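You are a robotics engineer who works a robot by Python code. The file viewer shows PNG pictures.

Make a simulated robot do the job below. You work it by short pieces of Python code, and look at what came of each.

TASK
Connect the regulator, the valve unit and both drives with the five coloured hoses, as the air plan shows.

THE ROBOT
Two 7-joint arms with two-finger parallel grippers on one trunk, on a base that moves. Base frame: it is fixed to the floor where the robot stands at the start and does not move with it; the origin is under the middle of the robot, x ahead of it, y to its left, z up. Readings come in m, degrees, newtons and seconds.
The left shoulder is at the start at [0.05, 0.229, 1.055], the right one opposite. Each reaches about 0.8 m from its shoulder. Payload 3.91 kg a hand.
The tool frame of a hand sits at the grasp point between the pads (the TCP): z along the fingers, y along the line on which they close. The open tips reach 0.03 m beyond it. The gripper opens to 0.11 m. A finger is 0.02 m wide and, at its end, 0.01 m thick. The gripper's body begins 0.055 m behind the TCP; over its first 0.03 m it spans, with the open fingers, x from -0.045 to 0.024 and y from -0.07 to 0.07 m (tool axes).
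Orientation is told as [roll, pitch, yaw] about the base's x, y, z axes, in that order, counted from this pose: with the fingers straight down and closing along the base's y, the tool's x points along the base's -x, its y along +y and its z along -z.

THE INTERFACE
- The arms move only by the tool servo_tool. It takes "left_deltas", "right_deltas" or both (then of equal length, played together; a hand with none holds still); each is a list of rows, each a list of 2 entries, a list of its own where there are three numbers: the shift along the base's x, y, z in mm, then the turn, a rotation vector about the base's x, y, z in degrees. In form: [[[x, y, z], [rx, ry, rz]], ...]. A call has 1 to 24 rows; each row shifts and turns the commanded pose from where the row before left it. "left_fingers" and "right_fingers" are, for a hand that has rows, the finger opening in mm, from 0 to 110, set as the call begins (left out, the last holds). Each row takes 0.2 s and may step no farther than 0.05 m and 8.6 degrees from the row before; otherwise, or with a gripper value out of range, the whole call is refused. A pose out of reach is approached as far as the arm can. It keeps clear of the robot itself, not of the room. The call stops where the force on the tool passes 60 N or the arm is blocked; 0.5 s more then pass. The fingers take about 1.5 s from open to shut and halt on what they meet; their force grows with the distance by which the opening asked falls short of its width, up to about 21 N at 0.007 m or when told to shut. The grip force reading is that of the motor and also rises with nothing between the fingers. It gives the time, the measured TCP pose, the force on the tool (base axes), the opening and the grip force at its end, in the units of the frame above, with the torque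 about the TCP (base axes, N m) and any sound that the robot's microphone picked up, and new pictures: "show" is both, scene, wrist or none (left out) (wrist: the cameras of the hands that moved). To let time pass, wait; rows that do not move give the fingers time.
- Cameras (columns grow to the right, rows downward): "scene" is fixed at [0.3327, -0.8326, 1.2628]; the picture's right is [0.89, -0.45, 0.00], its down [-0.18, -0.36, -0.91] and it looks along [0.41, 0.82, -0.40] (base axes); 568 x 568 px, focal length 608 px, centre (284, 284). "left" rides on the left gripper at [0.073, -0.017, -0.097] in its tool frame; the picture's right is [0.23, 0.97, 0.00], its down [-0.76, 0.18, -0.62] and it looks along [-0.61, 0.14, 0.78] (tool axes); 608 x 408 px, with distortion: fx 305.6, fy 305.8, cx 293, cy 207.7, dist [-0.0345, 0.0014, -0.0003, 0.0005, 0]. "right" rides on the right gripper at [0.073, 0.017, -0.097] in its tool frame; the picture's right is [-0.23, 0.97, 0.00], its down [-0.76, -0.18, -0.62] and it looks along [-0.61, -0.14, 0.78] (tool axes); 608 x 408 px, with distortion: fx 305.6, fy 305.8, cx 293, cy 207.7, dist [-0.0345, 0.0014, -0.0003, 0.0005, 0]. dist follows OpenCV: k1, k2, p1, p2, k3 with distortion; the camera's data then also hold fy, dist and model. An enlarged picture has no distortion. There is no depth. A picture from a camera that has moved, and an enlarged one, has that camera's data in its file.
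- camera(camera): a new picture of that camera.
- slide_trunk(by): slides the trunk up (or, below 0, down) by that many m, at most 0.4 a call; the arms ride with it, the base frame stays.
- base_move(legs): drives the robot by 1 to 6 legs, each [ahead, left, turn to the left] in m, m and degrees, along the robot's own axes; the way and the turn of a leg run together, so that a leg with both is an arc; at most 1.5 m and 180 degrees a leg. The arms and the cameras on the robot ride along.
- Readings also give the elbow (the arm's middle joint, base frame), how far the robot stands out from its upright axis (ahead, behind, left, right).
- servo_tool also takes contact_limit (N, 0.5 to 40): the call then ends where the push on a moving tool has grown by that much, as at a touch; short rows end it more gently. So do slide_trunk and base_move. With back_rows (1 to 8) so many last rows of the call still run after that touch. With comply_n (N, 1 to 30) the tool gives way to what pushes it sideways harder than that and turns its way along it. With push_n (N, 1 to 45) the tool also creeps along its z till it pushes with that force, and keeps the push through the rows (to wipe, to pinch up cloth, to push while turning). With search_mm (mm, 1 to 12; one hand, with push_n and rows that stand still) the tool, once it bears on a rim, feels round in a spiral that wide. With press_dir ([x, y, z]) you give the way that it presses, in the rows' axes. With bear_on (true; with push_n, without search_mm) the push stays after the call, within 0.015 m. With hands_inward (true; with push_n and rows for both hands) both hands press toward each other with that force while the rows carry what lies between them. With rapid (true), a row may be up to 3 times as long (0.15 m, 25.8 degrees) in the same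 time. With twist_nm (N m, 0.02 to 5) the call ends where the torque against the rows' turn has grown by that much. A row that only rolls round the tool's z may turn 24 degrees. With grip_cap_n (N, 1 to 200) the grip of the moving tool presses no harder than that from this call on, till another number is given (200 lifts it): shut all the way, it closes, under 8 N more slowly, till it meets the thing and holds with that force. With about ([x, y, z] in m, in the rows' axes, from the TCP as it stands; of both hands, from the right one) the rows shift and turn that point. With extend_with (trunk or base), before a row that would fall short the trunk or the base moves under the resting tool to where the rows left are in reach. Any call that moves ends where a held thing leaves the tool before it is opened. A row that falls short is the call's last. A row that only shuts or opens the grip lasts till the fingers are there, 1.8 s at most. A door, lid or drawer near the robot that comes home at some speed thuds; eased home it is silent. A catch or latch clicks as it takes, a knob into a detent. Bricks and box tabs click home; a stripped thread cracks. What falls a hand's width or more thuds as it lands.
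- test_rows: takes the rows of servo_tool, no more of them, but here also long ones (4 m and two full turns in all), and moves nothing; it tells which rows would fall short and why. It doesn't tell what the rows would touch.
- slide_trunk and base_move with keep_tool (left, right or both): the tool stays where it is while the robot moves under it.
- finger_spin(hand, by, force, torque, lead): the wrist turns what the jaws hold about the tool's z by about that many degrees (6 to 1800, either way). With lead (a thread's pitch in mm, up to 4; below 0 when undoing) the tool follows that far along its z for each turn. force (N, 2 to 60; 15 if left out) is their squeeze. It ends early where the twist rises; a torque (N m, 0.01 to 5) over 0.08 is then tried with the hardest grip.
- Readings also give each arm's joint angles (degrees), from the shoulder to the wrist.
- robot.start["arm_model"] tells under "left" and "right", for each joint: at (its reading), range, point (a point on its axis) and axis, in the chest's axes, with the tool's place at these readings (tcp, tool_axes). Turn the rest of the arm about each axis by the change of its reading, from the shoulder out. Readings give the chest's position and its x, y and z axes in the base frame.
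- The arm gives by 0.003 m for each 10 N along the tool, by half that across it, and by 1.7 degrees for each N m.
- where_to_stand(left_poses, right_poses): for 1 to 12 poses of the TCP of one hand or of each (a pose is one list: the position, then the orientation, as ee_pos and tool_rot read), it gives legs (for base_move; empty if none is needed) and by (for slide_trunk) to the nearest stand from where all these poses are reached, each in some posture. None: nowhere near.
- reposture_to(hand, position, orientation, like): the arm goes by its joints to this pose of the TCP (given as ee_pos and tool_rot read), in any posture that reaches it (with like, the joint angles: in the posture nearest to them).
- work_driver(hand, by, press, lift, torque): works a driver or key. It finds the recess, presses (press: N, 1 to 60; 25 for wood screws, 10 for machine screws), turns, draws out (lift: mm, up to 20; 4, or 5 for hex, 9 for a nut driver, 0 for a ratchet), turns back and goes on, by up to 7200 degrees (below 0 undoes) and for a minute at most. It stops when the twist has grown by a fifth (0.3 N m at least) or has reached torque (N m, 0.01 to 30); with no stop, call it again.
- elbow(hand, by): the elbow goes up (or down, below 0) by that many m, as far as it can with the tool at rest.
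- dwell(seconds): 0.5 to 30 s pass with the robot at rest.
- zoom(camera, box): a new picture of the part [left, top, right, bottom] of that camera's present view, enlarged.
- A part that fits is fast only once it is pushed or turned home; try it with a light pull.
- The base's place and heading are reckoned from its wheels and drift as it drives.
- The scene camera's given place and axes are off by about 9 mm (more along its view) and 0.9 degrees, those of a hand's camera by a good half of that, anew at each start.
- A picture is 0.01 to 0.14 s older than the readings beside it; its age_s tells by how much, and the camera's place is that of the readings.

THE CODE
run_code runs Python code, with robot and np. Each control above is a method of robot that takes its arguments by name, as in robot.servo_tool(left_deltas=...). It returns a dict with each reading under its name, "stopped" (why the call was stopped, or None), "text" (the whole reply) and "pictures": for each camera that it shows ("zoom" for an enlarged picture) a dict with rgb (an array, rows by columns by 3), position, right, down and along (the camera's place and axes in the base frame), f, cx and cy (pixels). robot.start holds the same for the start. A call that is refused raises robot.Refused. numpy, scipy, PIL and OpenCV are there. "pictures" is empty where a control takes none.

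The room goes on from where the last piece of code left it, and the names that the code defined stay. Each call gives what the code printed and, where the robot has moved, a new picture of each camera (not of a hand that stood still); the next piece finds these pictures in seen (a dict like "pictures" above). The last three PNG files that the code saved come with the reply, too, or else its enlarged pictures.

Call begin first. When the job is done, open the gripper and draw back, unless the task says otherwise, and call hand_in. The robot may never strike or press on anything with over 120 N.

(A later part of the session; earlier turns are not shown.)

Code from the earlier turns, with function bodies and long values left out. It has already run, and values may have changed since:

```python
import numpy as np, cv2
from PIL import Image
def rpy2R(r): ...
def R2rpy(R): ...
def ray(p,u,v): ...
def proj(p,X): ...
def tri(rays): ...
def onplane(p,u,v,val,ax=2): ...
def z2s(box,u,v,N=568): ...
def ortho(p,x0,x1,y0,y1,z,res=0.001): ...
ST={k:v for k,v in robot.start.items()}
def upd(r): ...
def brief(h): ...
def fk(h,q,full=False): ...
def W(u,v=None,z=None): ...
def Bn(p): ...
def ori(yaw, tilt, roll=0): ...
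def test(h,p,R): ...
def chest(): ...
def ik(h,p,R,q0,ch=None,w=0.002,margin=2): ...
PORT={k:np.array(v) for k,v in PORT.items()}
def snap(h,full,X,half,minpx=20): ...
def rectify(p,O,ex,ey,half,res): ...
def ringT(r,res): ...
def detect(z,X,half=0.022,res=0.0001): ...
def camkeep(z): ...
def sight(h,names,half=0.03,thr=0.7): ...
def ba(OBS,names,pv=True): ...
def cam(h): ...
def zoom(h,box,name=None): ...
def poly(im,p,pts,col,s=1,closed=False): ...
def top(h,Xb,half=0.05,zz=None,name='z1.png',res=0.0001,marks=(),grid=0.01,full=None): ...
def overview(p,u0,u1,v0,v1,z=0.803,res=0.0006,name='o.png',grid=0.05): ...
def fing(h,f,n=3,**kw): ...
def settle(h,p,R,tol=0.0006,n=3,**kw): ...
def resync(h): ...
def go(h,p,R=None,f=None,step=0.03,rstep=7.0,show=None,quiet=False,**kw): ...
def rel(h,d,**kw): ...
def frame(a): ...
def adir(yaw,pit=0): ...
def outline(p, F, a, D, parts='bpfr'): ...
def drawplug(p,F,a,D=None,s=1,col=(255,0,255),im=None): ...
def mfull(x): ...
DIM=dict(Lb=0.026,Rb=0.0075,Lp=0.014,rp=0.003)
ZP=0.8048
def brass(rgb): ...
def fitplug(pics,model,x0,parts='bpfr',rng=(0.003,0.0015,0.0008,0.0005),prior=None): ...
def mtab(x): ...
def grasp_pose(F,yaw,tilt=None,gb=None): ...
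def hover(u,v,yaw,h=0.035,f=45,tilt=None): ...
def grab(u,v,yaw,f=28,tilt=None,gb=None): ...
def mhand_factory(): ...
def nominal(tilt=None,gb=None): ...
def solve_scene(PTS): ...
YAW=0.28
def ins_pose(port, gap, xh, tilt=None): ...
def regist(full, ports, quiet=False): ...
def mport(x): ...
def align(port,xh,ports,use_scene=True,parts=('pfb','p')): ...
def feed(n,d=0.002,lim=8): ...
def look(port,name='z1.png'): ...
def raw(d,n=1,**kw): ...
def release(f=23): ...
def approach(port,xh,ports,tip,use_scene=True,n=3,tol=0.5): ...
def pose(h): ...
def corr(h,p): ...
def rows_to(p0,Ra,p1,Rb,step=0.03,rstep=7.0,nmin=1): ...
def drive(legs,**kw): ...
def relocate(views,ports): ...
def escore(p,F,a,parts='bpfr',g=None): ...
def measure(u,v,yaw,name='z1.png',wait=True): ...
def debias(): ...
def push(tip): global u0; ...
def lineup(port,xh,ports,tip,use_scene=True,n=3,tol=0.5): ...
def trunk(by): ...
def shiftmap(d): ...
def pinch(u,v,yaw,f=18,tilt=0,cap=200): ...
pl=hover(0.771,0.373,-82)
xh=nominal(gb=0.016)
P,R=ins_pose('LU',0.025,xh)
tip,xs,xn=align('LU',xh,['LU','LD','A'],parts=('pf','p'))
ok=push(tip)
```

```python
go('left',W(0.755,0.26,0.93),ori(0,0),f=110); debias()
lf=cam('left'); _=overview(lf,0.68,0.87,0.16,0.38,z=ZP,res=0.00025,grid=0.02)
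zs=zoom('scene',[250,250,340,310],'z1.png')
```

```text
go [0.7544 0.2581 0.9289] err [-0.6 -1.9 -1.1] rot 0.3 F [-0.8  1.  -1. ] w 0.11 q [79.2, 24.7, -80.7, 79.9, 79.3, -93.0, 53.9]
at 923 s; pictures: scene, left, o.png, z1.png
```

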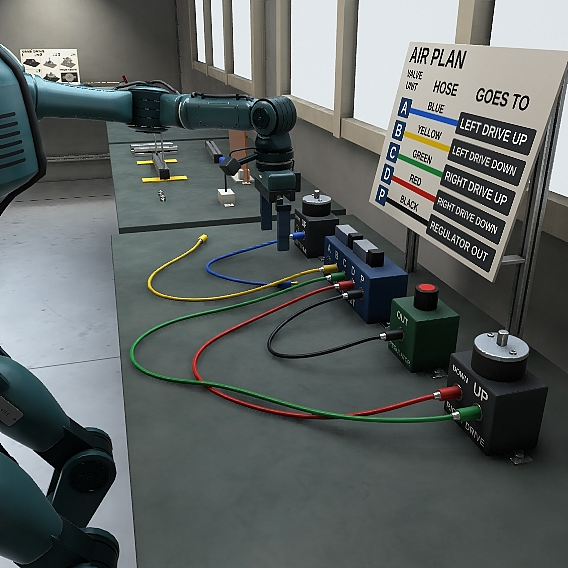

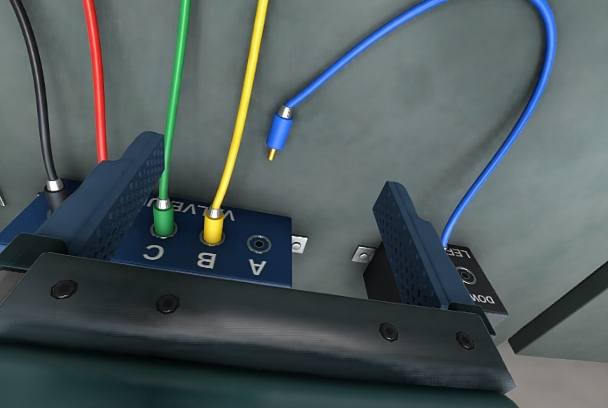

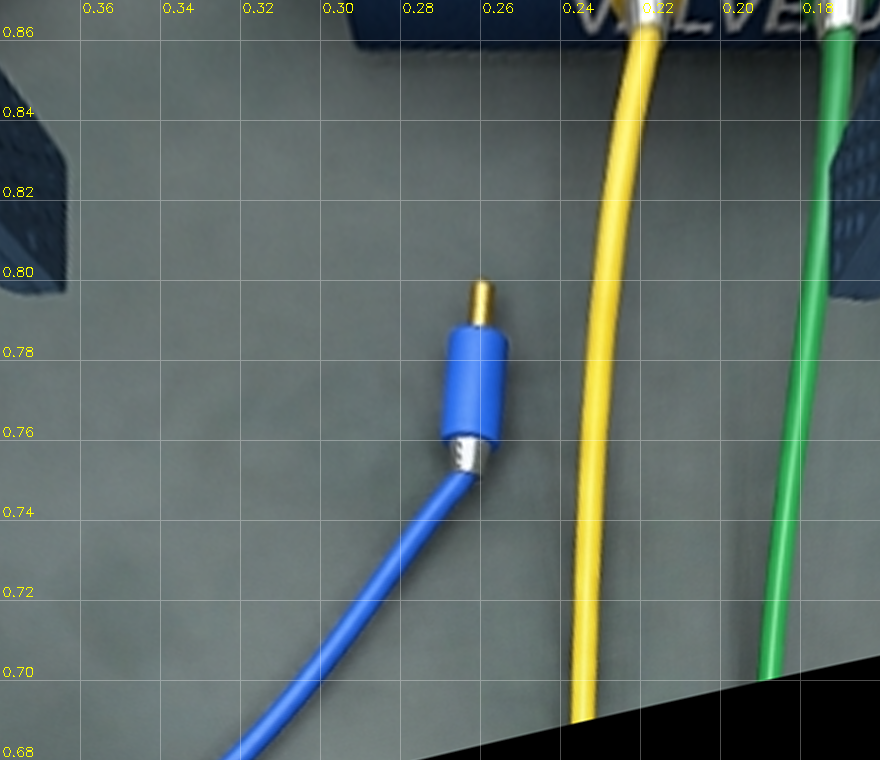

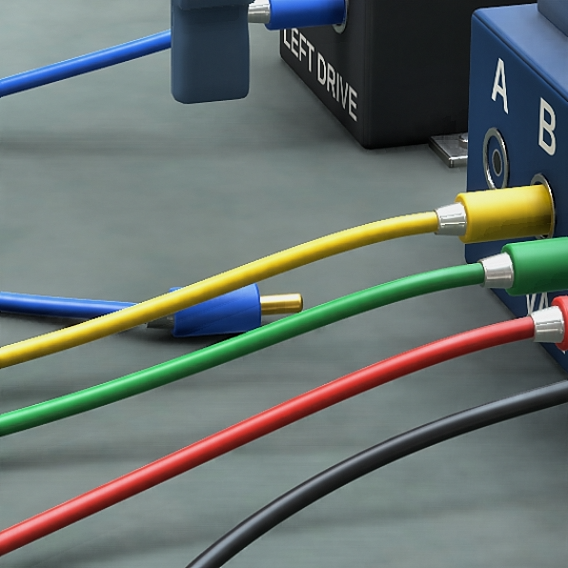

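```python
P,R=grasp_pose(W(0.786,0.2607,ZP),-4); go('left',P+[0,0,0.075],R,f=26); fing('left',26,n=3)
pl=hover(0.786,0.2607,-4,h=0.045,f=26)
```

```text
go [0.763  0.2614 0.9072] err [ 0.8 -1.   0.1] rot 0.4 F [-0.4 -0.4  0. ] w 0.0389 q [76.1, 30.0, -83.1, 91.0, 65.3, -81.7, 56.9]
go [0.7627 0.2613 0.8758] err [ 0.5 -1.  -1.3] rot 0.3 F [-0.6 -0.2 -0.8] w 0.0257 q [73.1, 29.5, -84.2, 89.3, 62.8, -78.8, 56.7]
plug [785.9 258.5  -4.7] score 9.1 0.052
at 926 s; pictures: scene, left, z1.png
```

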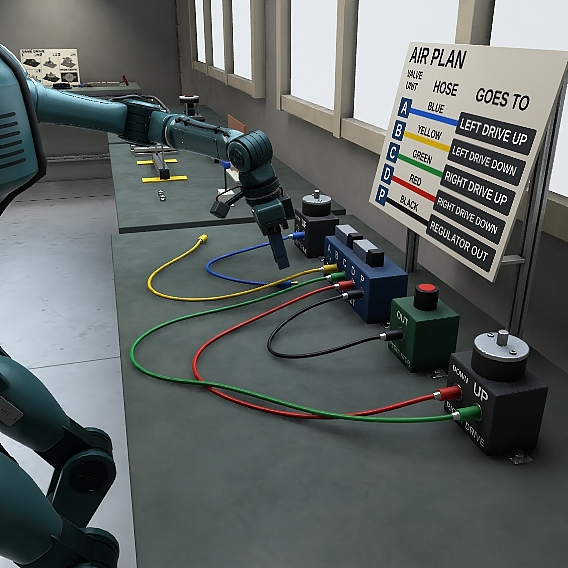

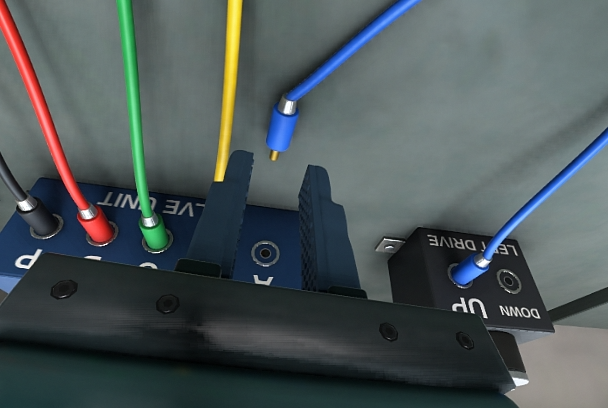

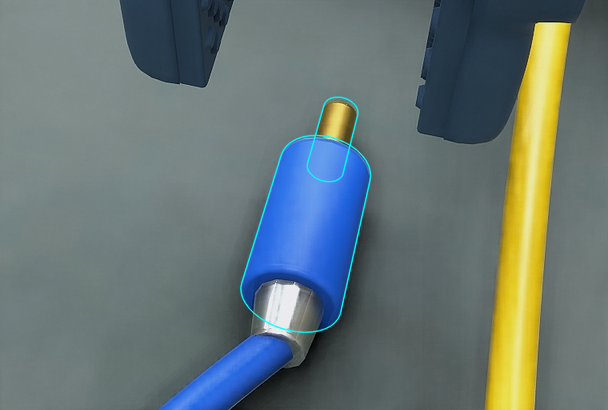

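```python
debias(); fing('left',22,n=3)
grab(pl[0],pl[1]+0.0015,pl[2],f=22)
rel('left',[0,0.006,0.02],step=0.006,contact_limit=5)
xh=nominal()
P,R=ins_pose('A',0.05,xh); go('left',P+W(0,0.004,0),R,step=0.008,contact_limit=5)
debias()
P,R=ins_pose('A',0.025,xh); go('left',P,R,step=0.008,contact_limit=5)
tip,xs,xn=align('A',xh,['A','LD'],parts=('pf','p'))
```

```text
go [0.7623 0.2618 0.8321] err [ 0.2 -0.2  0. ] rot 0.2 F [ 1.1 -0.3  0.4] w 0.0218 q [69.6, 28.6, -86.9, 86.3, 59.8, -73.6, 56.6]
left pos [0.795  0.1016 0.8316] rot [0.0, -15.1, -16.3] F [-0.5, -0.3, 0.4] T [0.01, 0.01, 0.02] w 0.0139 g 20.5 q [69.6, 28.6, -86.9, 86.3, 59.8, -73.6, 56.5] stop None
go [0.7612 0.2679 0.8525] err [-0.9 -0.1  0.4] rot 0.2 F [ 0.2  0.7 -0.9] w 0.0139 q [71.1, 30.1, -85.7, 88.4, 61.2, -75.7, 56.2]
go [0.7883 0.267  0.8699] err [0.5 1.  0.2] rot 0.2 F [-0.3 -0.4 -0.1] w 0.0139 q [73.0, 26.7, -83.9, 81.9, 62.8, -77.9, 56.7]
go [0.8144 0.2618 0.8703] err [ 1.6 -0.4  0.6] rot 0.5 F [-0.4  0.2 -0.3] w 0.0139 q [73.5, 22.9, -83.1, 74.1, 63.1, -76.6, 53.3]
regist ['A', 'LD'] [-0.04  0.39  1.02] res 0.08
fit 0.058 tip-port mm [-11.8   -1.14   0.4 ] yaw,pitch [ 0.3 -0.5] in hand [-13.7  -1.4  33.2  15.9  -0.3]
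at 937 s; pictures: scene, left, z1.png
```

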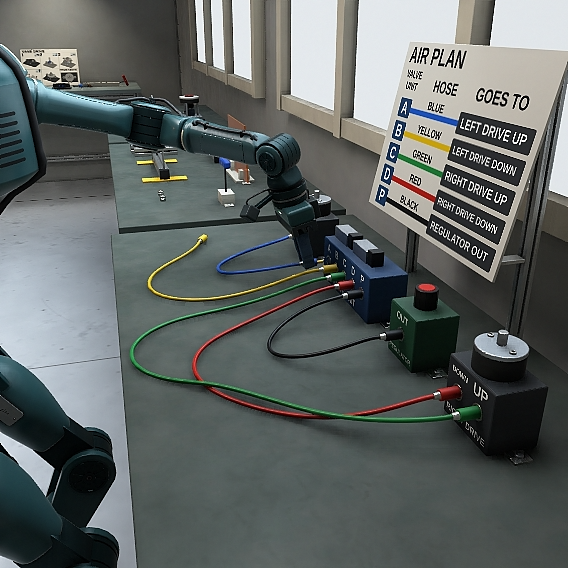

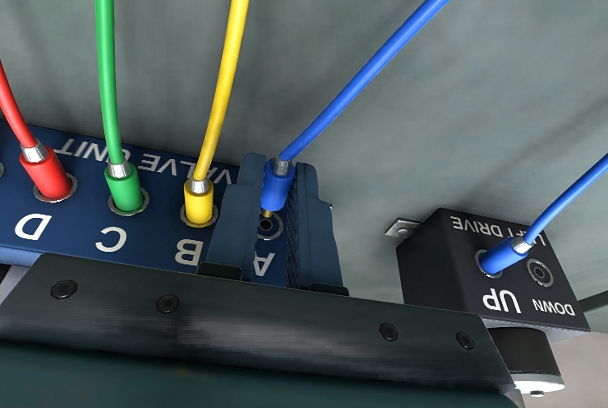

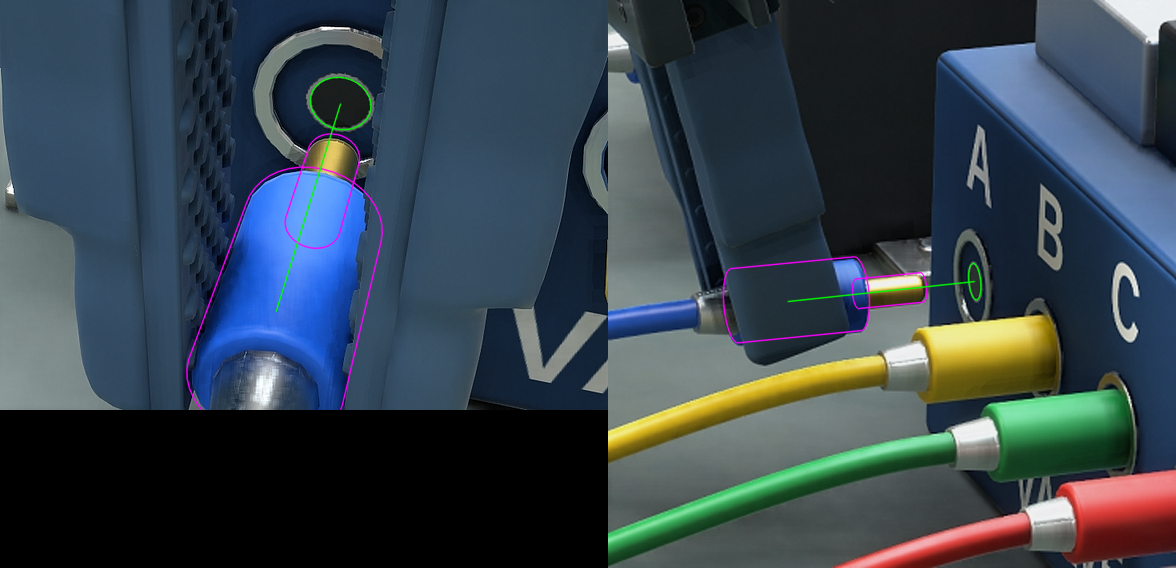

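```python
tip=lineup('A',xh,['A','LD'],tip,tol=0.6)
if np.hypot(tip[1],tip[2])<0.85:
    ok=push(tip)
    if ok: release(22)
    look('A','z2.png')
```

```text
regist ['LD'] [-0.68  0.05 -0.95] res 0.01
fit 0.049 tip-port mm [-12.44   0.67   0.11] yaw,pitch [ 0.3 -0.5] in hand [-15.9   0.7  31.5  15.8  -0.3]
regist ['LD'] [-0.68  0.05 -0.95] res 0.01
fit 0.041 tip-port mm [-12.43   0.44   0.19] yaw,pitch [ 0.4 -0.5] in hand [-15.8   0.7  31.5  15.8  -0.3]
push -0.0:[-1, 0, 0] 1.5:[-2, 1, 0] 2.5:[-3, 1, 1] 4.5:[-5, 2, 0] 5.6:[-4, 0, -1] 6.8:[-4, 2, -1] 8.0:[-7, 1, 1] 9.5:[-12, 4, 1] 9.5:[-14, 2, 1] 12.3:[-11, 3, 0]['heard: snap'] 13.1:[-11, 1, 1] 13.2:[-16, 2, 1]
pull 12.9:[-3, 2, 0] 12.9:[-1, 1, 0] 12.9:[2, -1, -1] 12.8:[5, 0, 0] 13.2:[-10, 1, 2] 13.1:[-3, 1, 0] HELD
go [0.7909 0.2626 0.9385] err [ 0.2 -1.2 -0.7] rot 0.2 F [-0.8  0.4  0.2] w 0.0218 q [78.6, 26.8, -80.2, 84.0, 66.8, -85.2, 56.9]
at 961 s; pictures: scene, left, z1.png, z2.png
```

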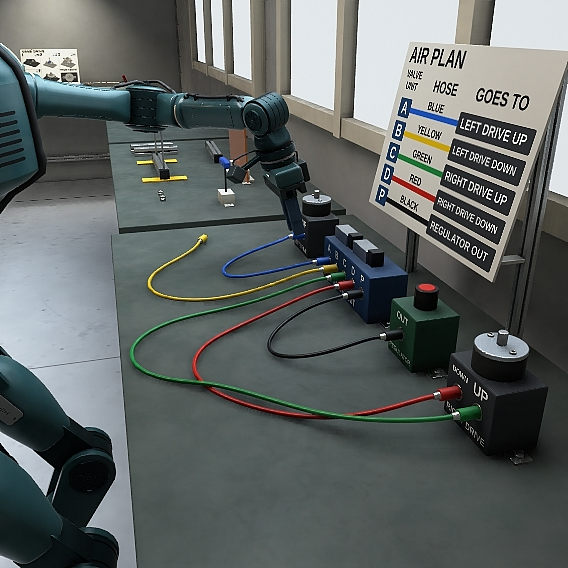

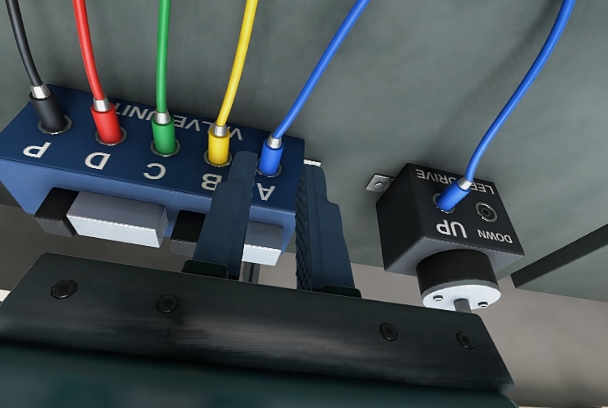

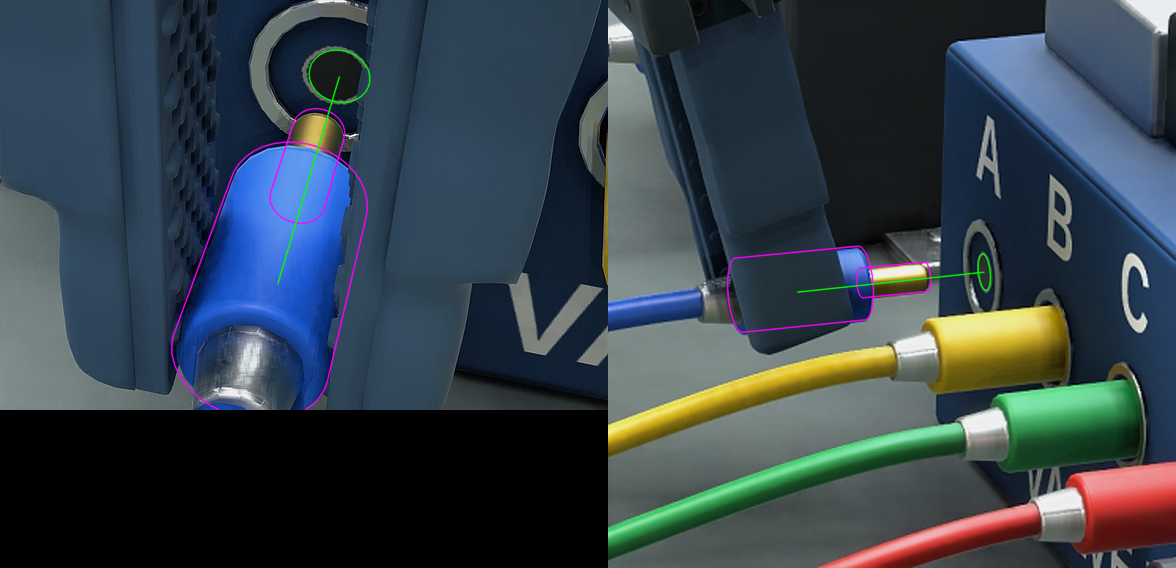

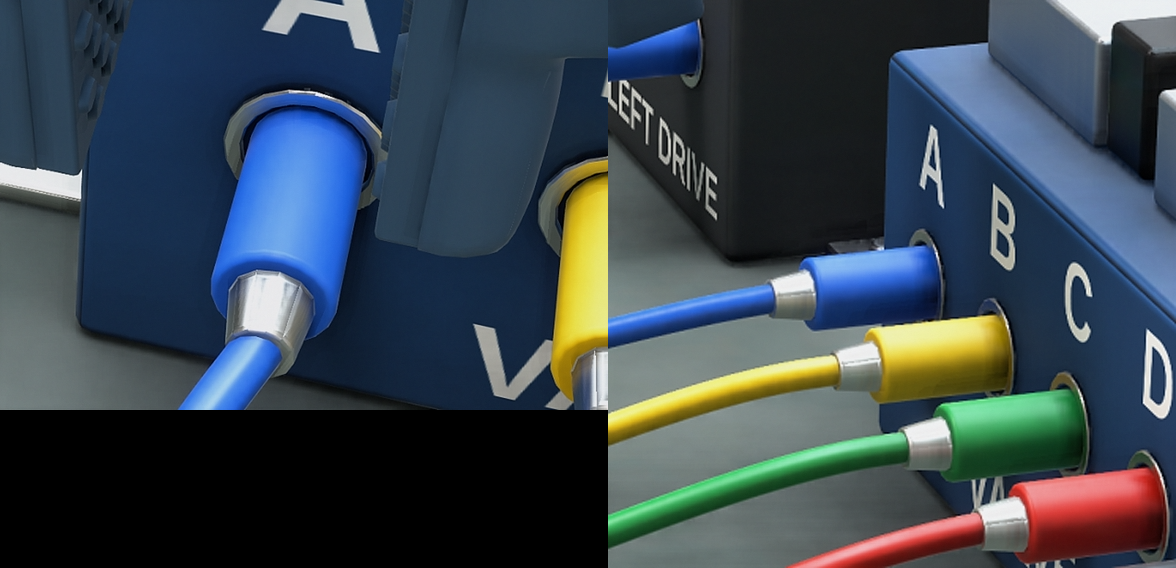

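```python
go('left',W(0.68,0.52,0.95),ori(55,15),f=45); debias()
pl=hover(0.672,0.573,60)
```

```text
go [0.6812 0.5184 0.9487] err [ 1.2 -1.6 -1.3] rot 0.5 F [-0.1 -0.2  0.9] w 0.045 q [77.2, 67.4, -78.8, 108.5, 69.9, -92.4, 94.9]
go [0.6594 0.5515 0.8675] err [-0.7 -0.9  0.4] rot 0.2 F [-0.   0.2  0.2] w 0.045 q [65.7, 70.9, -81.9, 106.0, 63.1, -79.9, 98.8]
plug [669.3 569.6  59.2] score 10.5 0.051
at 965 s; pictures: scene, left, z1.png
```

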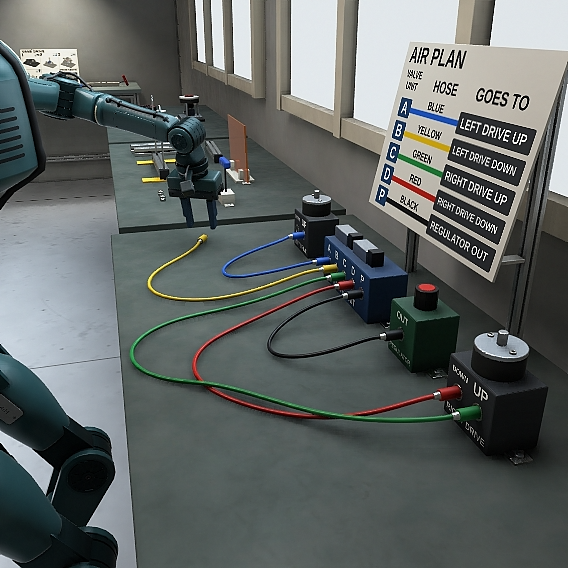

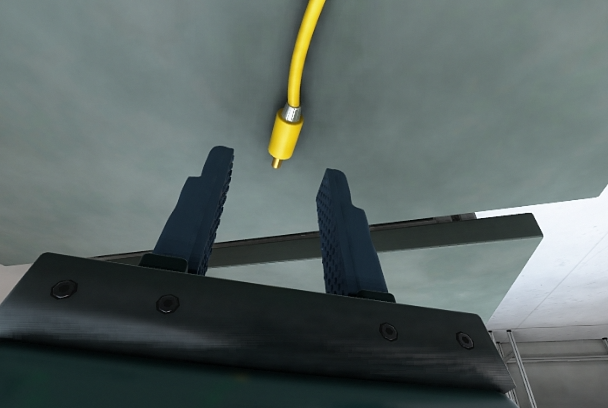

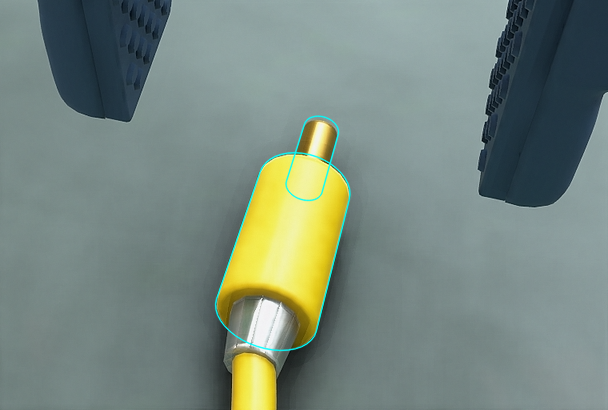

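```python
debias()
grab(*pl,f=26,gb=0.017)
rel('left',[0,0,0.045],step=0.01)
xh=nominal(gb=0.017)
go('left',W(0.74,0.51,0.88),ori(15,15),step=0.01,rstep=4)
P,R=ins_pose('LD',0.05,xh); go('left',P+W(0,0.005,0),R,step=0.008,rstep=4)
debias()
P,R=ins_pose('LD',0.026,xh); go('left',P,R,step=0.008,contact_limit=5)
tip,xs,xn=align('LD',xh,['LD'],parts=('pf','p'))
```

```text
go [0.6586 0.5488 0.8321] err [1.7 0.1 0. ] rot 0.3 F [ 0.4 -0.  -0.2] w 0.0258 q [61.8, 69.1, -83.4, 103.9, 59.8, -75.5, 99.9]
left pos [0.7516 0.4037 0.8318] rot [0.1, -14.9, 47.7] F [-0.3, -0.1, 0.4] T [-0.02, -0.02, 0.03] w 0.0137 g 20.7 q [61.8, 69.1, -83.4, 103.9, 59.8, -75.5, 99.9] stop None
go [0.6585 0.5484 0.8783] err [ 1.6 -0.3  1.2] rot 0.3 F [ 0.1 -0.3  0.8] w 0.0137 q [65.3, 71.5, -80.1, 107.6, 63.4, -81.5, 98.3]
go [0.7412 0.5098 0.8799] err [ 1.2 -0.2 -0.1] rot 0.3 F [-0.6 -0.3 -0.2] w 0.0137 q [70.0, 61.5, -81.6, 94.3, 68.3, -71.6, 50.8]
go [0.7858 0.4672 0.8696] err [-0.6 -1.5 -0.5] rot 0.3 F [ 0.2  1.  -0.4] w 0.0137 q [72.2, 51.6, -83.6, 83.6, 71.3, -68.7, 35.0]
go [0.8112 0.4641 0.87  ] err [ 0.9  0.3 -0.1] rot 0.2 F [-0.2 -0.  -0.2] w 0.0137 q [72.8, 47.1, -82.8, 76.3, 72.2, -68.8, 31.3]
regist ['LD'] [-0.07 -1.   -0.25] res 0.01
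fit 0.05 tip-port mm [-12.2   -1.     1.23] yaw,pitch [-0.2 -0. ] in hand [-16.2   0.2  31.3  15.1  -0.3]
at 979 s; pictures: scene, left, z1.png
```

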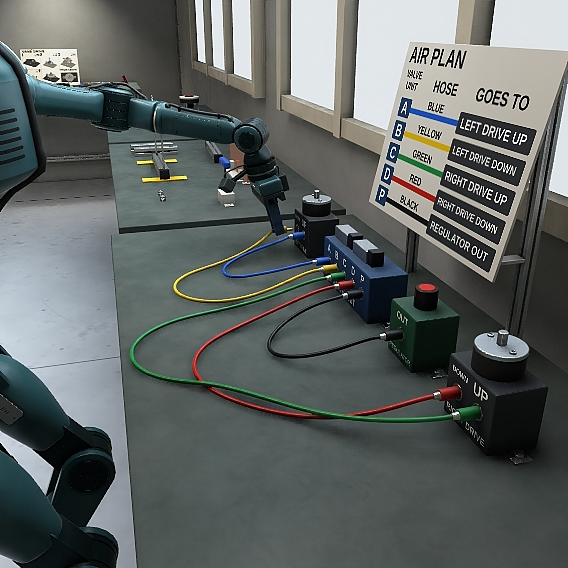

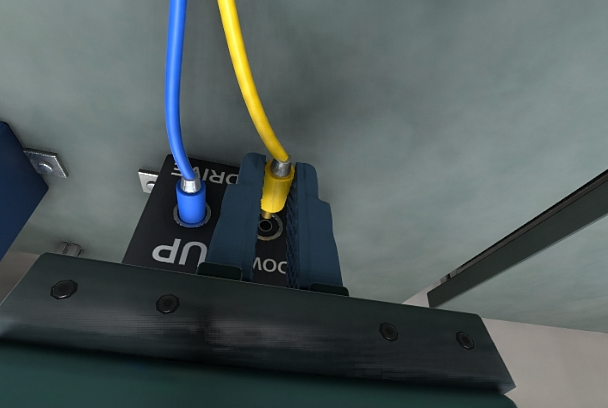

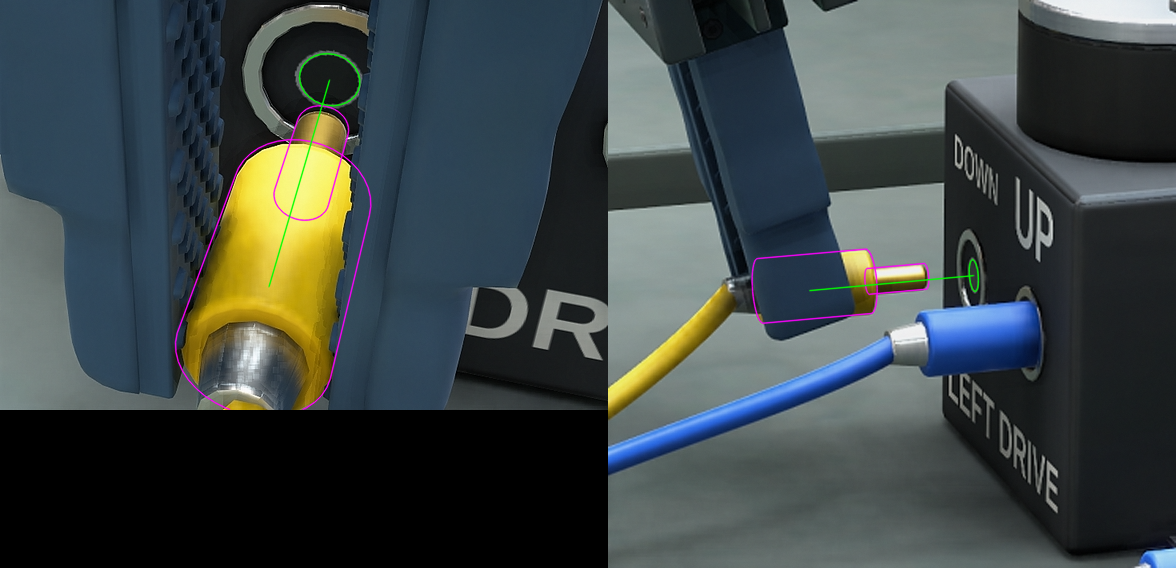

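```python
tip=lineup('LD',xh,['LD'],tip,tol=0.6)
if np.hypot(tip[1],tip[2])<0.85:
    ok=push(tip)
    if ok: release(22)
    look('LD','z2.png')
```

```text
regist [] [0. 0. 0.] res None
fit 0.052 tip-port mm [-12.58  -1.47   1.59] yaw,pitch [-0.  1.] in hand [-15.6  -1.1  31.6  14.1  -0.1]
regist [] [0. 0. 0.] res None
fit 0.051 tip-port mm [-11.32   2.16  -1.37] yaw,pitch [-0.2  0. ] in hand [-15.6   2.   32.2  15.1  -0.3]
regist [] [0. 0. 0.] res None
fit 0.087 tip-port mm [-11.84   0.06  -0.04] yaw,pitch [-0.4 -2.1] in hand [-15.3  -0.6  30.3  17.2  -0.4]
push -1.9:[1, 0, 0] -1.5:[0, 0, 0] 2.2:[0, -1, 0] 2.9:[-5, -1, 1] 4.4:[-6, -1, 3] 6.1:[-5, -1, 0] 6.9:[-7, -1, 1] 7.9:[-11, -1, 1] 8.8:[-13, -2, 2] 12.6:[-12, -1, 2]['heard: snap'] 12.8:[-11, -1, 1] 12.7:[-15, -1, 3] 13.1:[-16, -1, 3]
pull 12.8:[-5, -2, 0] 12.7:[-3, -1, 0] 12.7:[-2, -2, 0] 13.4:[3, -1, -1] 13.4:[5, -1, -1] 13.6:[-8, -1, 2] 13.5:[-3, -1, 0] HELD
go [0.7887 0.4657 0.938 ] err [-2.3  1.   0.5] rot 0.1 F [-0.9 -0.5 -0.4] w 0.0216 q [78.2, 52.5, -80.4, 85.9, 74.6, -77.1, 34.0]
at 1006 s; pictures: scene, left, z1.png, z2.png
```

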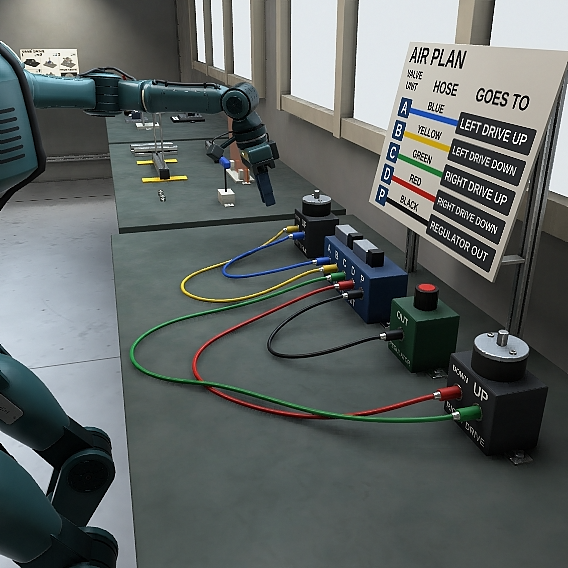

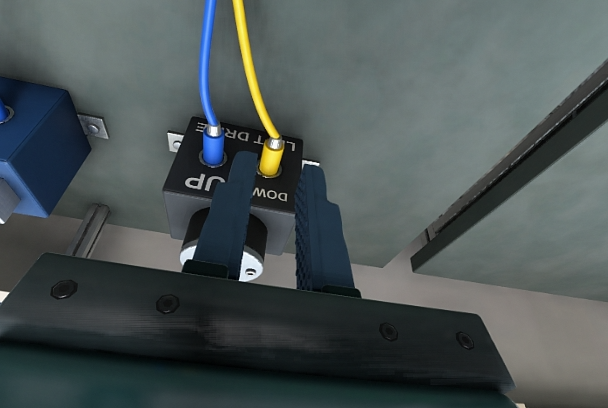

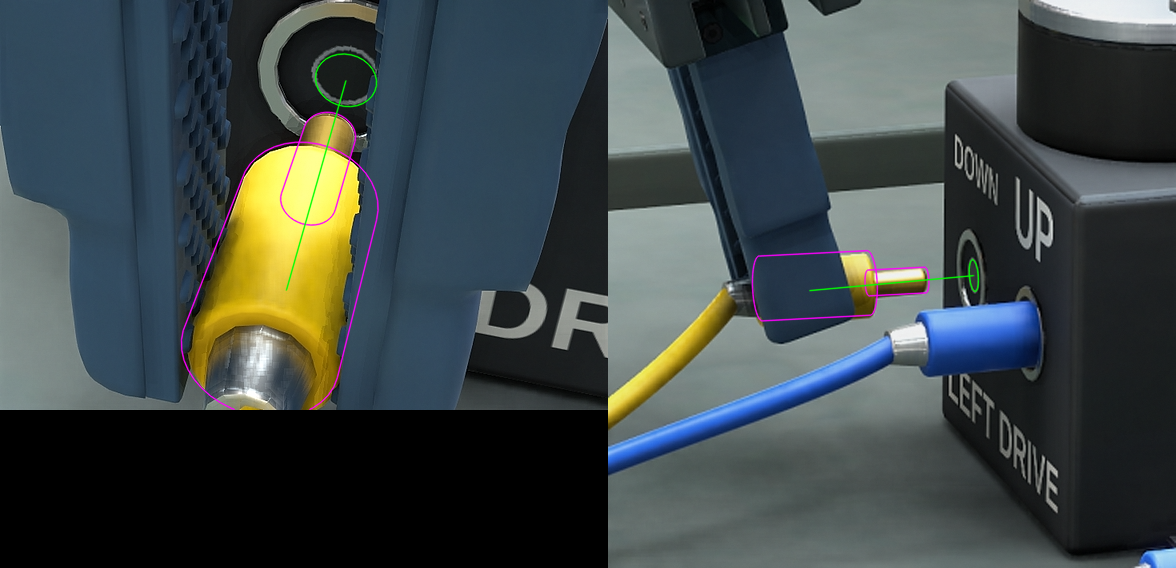

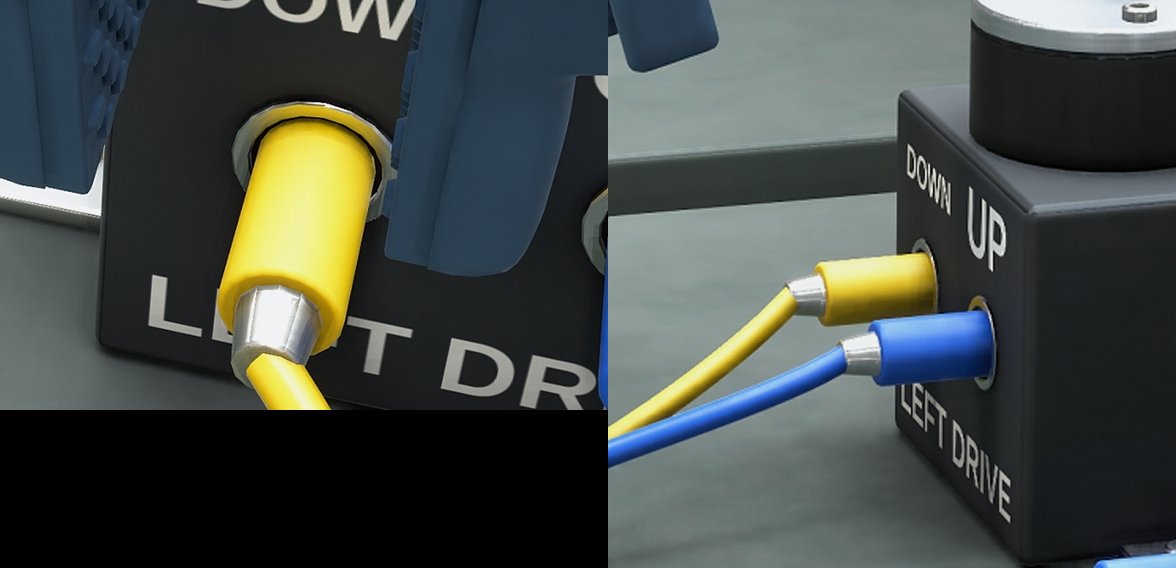

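```python
go('left',W(0.70,0.45,1.03),ori(0,20),f=110)
go('left',W(0.56,0.45,1.12),ori(0,25))
drive([[-0.15,0,0]])
upd(robot.dwell(seconds=10)); print([l for l in ST['text'].split('\n') if 'heard' in l])
scn=cam('scene'); ims=[]
for k in['LD','LU','A','B','C','D','P','OUT','RD','RU']:
    X=W(PORT[k]); z=snap('scene',scn,X-0.012*adir(YAW),0.028,minpx=12)
    im=cv2.resize(drawplug(z,X,adir(YAW),dict(DIM,Lp=0.0001,rp=0.0001)),(340,340),interpolation=cv2.INTER_AREA); cv2.putText(im,k,(5,25),0,0.8,(255,255,255),2); ims.append(im)
Image.fromarray(np.vstack([np.hstack(ims[:5]),np.hstack(ims[5:])])).save('z1.png')
z=zoom('scene',[120,130,560,570-2],'z2.png')
brief('left'); brief('right')
```

```text
go [0.6996 0.4505 1.03  ] err [-0.4  0.5  0. ] rot 0.3 F [-0.3 -0.1 -0.3] w 0.1096 q [83.7, 66.4, -74.1, 114.0, 77.0, -86.5, 46.8]
go [0.5607 0.4495 1.1202] err [ 0.7 -0.5  0.2] rot 0.3 F [-0.6 -0.6  0.5] w 0.1096 q [93.6, 83.5, -60.2, 139.5, 94.8, -97.3, 56.0]
base [0.079  0.1487] -11.9 None chest z 1.1644
[]
left pos [0.4907 0.3559 1.1209] rot [-0.1, -25.1, -11.6] F [0.0, -0.2, -0.1] T [0.0, 0.0, -0.03] w 0.1096 g 0.1 q [93.6, 83.4, -60.2, 139.3, 94.9, -97.4, 55.8] stop None
right pos [ 0.0076 -0.3393  0.7   ] rot [-0.2, -9.8, 78.1] F [0.9, -0.2, -0.1] T [-0.05, 0.01, 0.0] w 0.1099 g 0.1 q [101.7, 145.5, -146.2, 106.1, 71.7, -51.9, -120.0] stop None
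at 1021 s; pictures: scene, right, left, z1.png, z2.png
```

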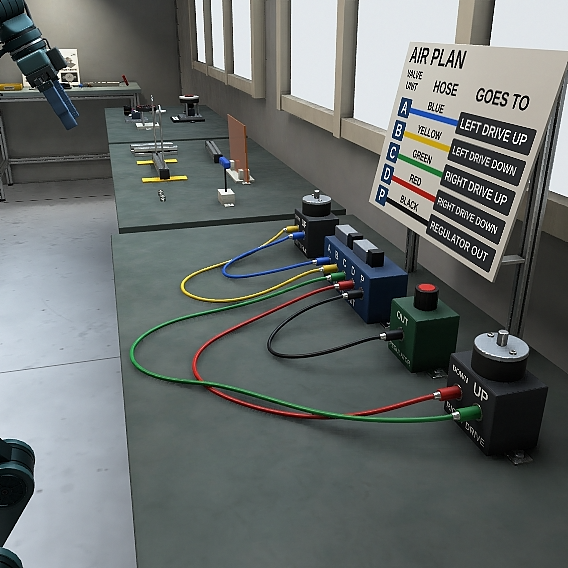

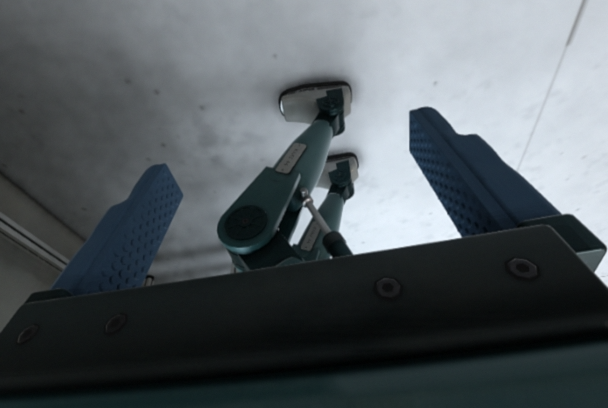

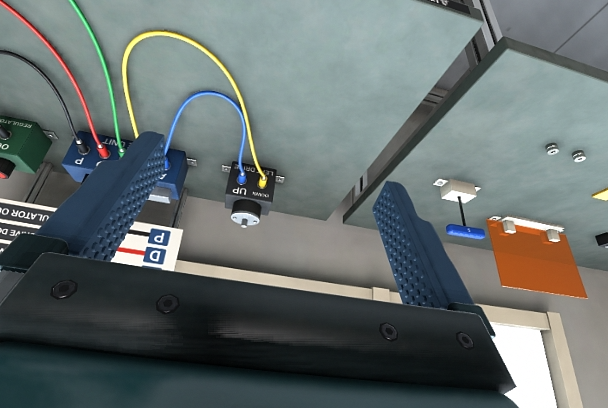

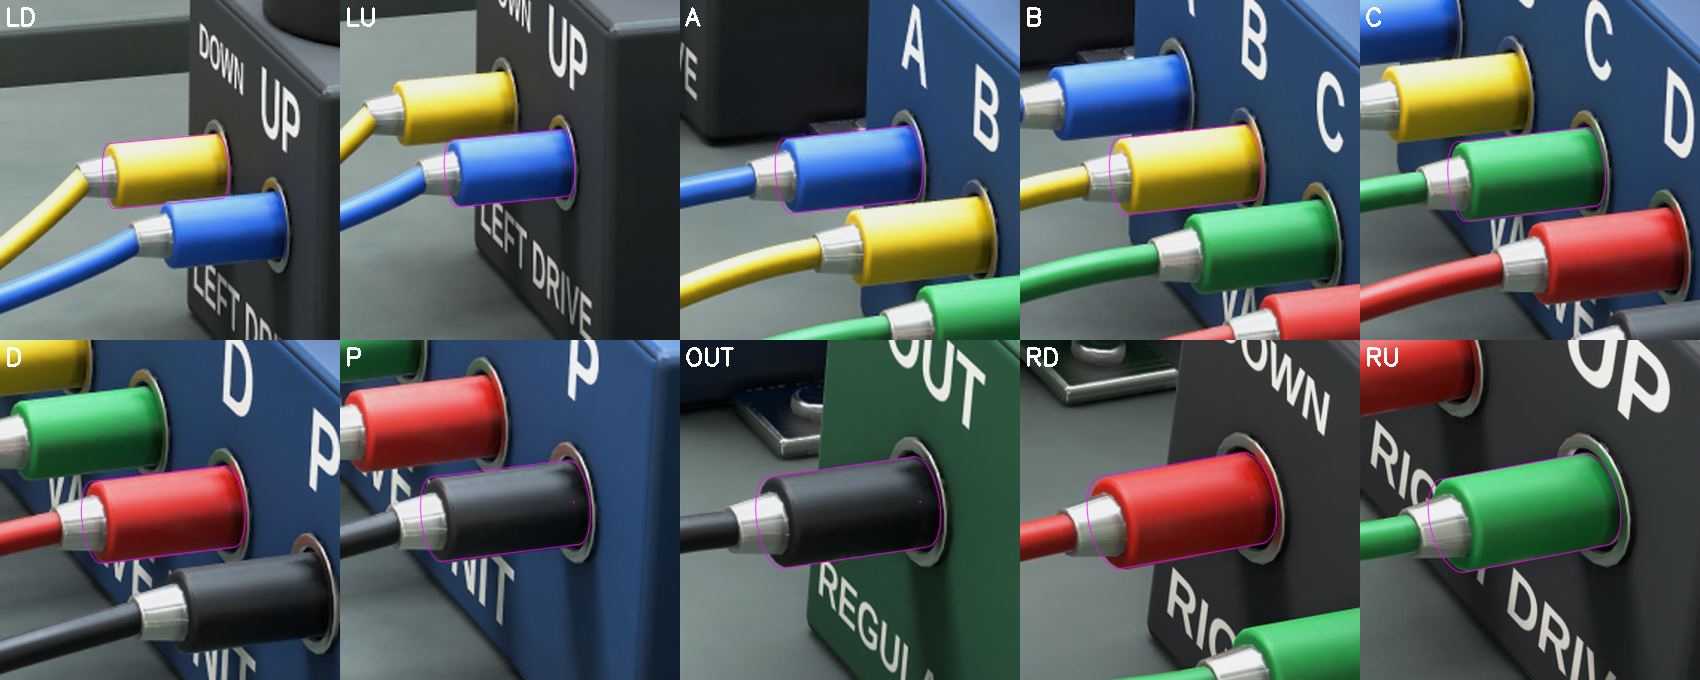

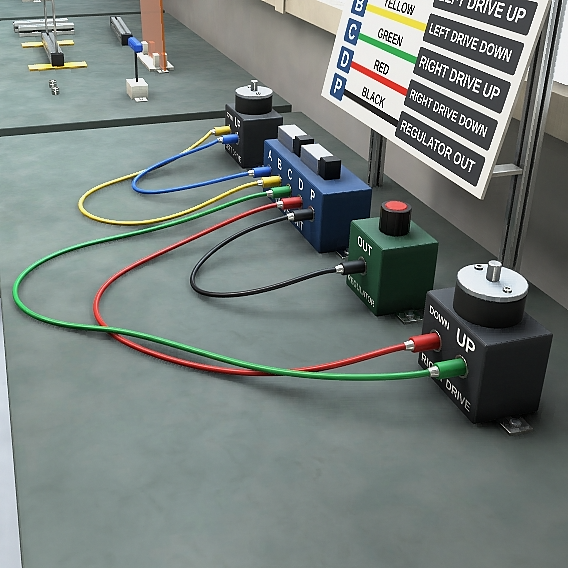

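Request:
hand_in()

```text
Handed in.
```

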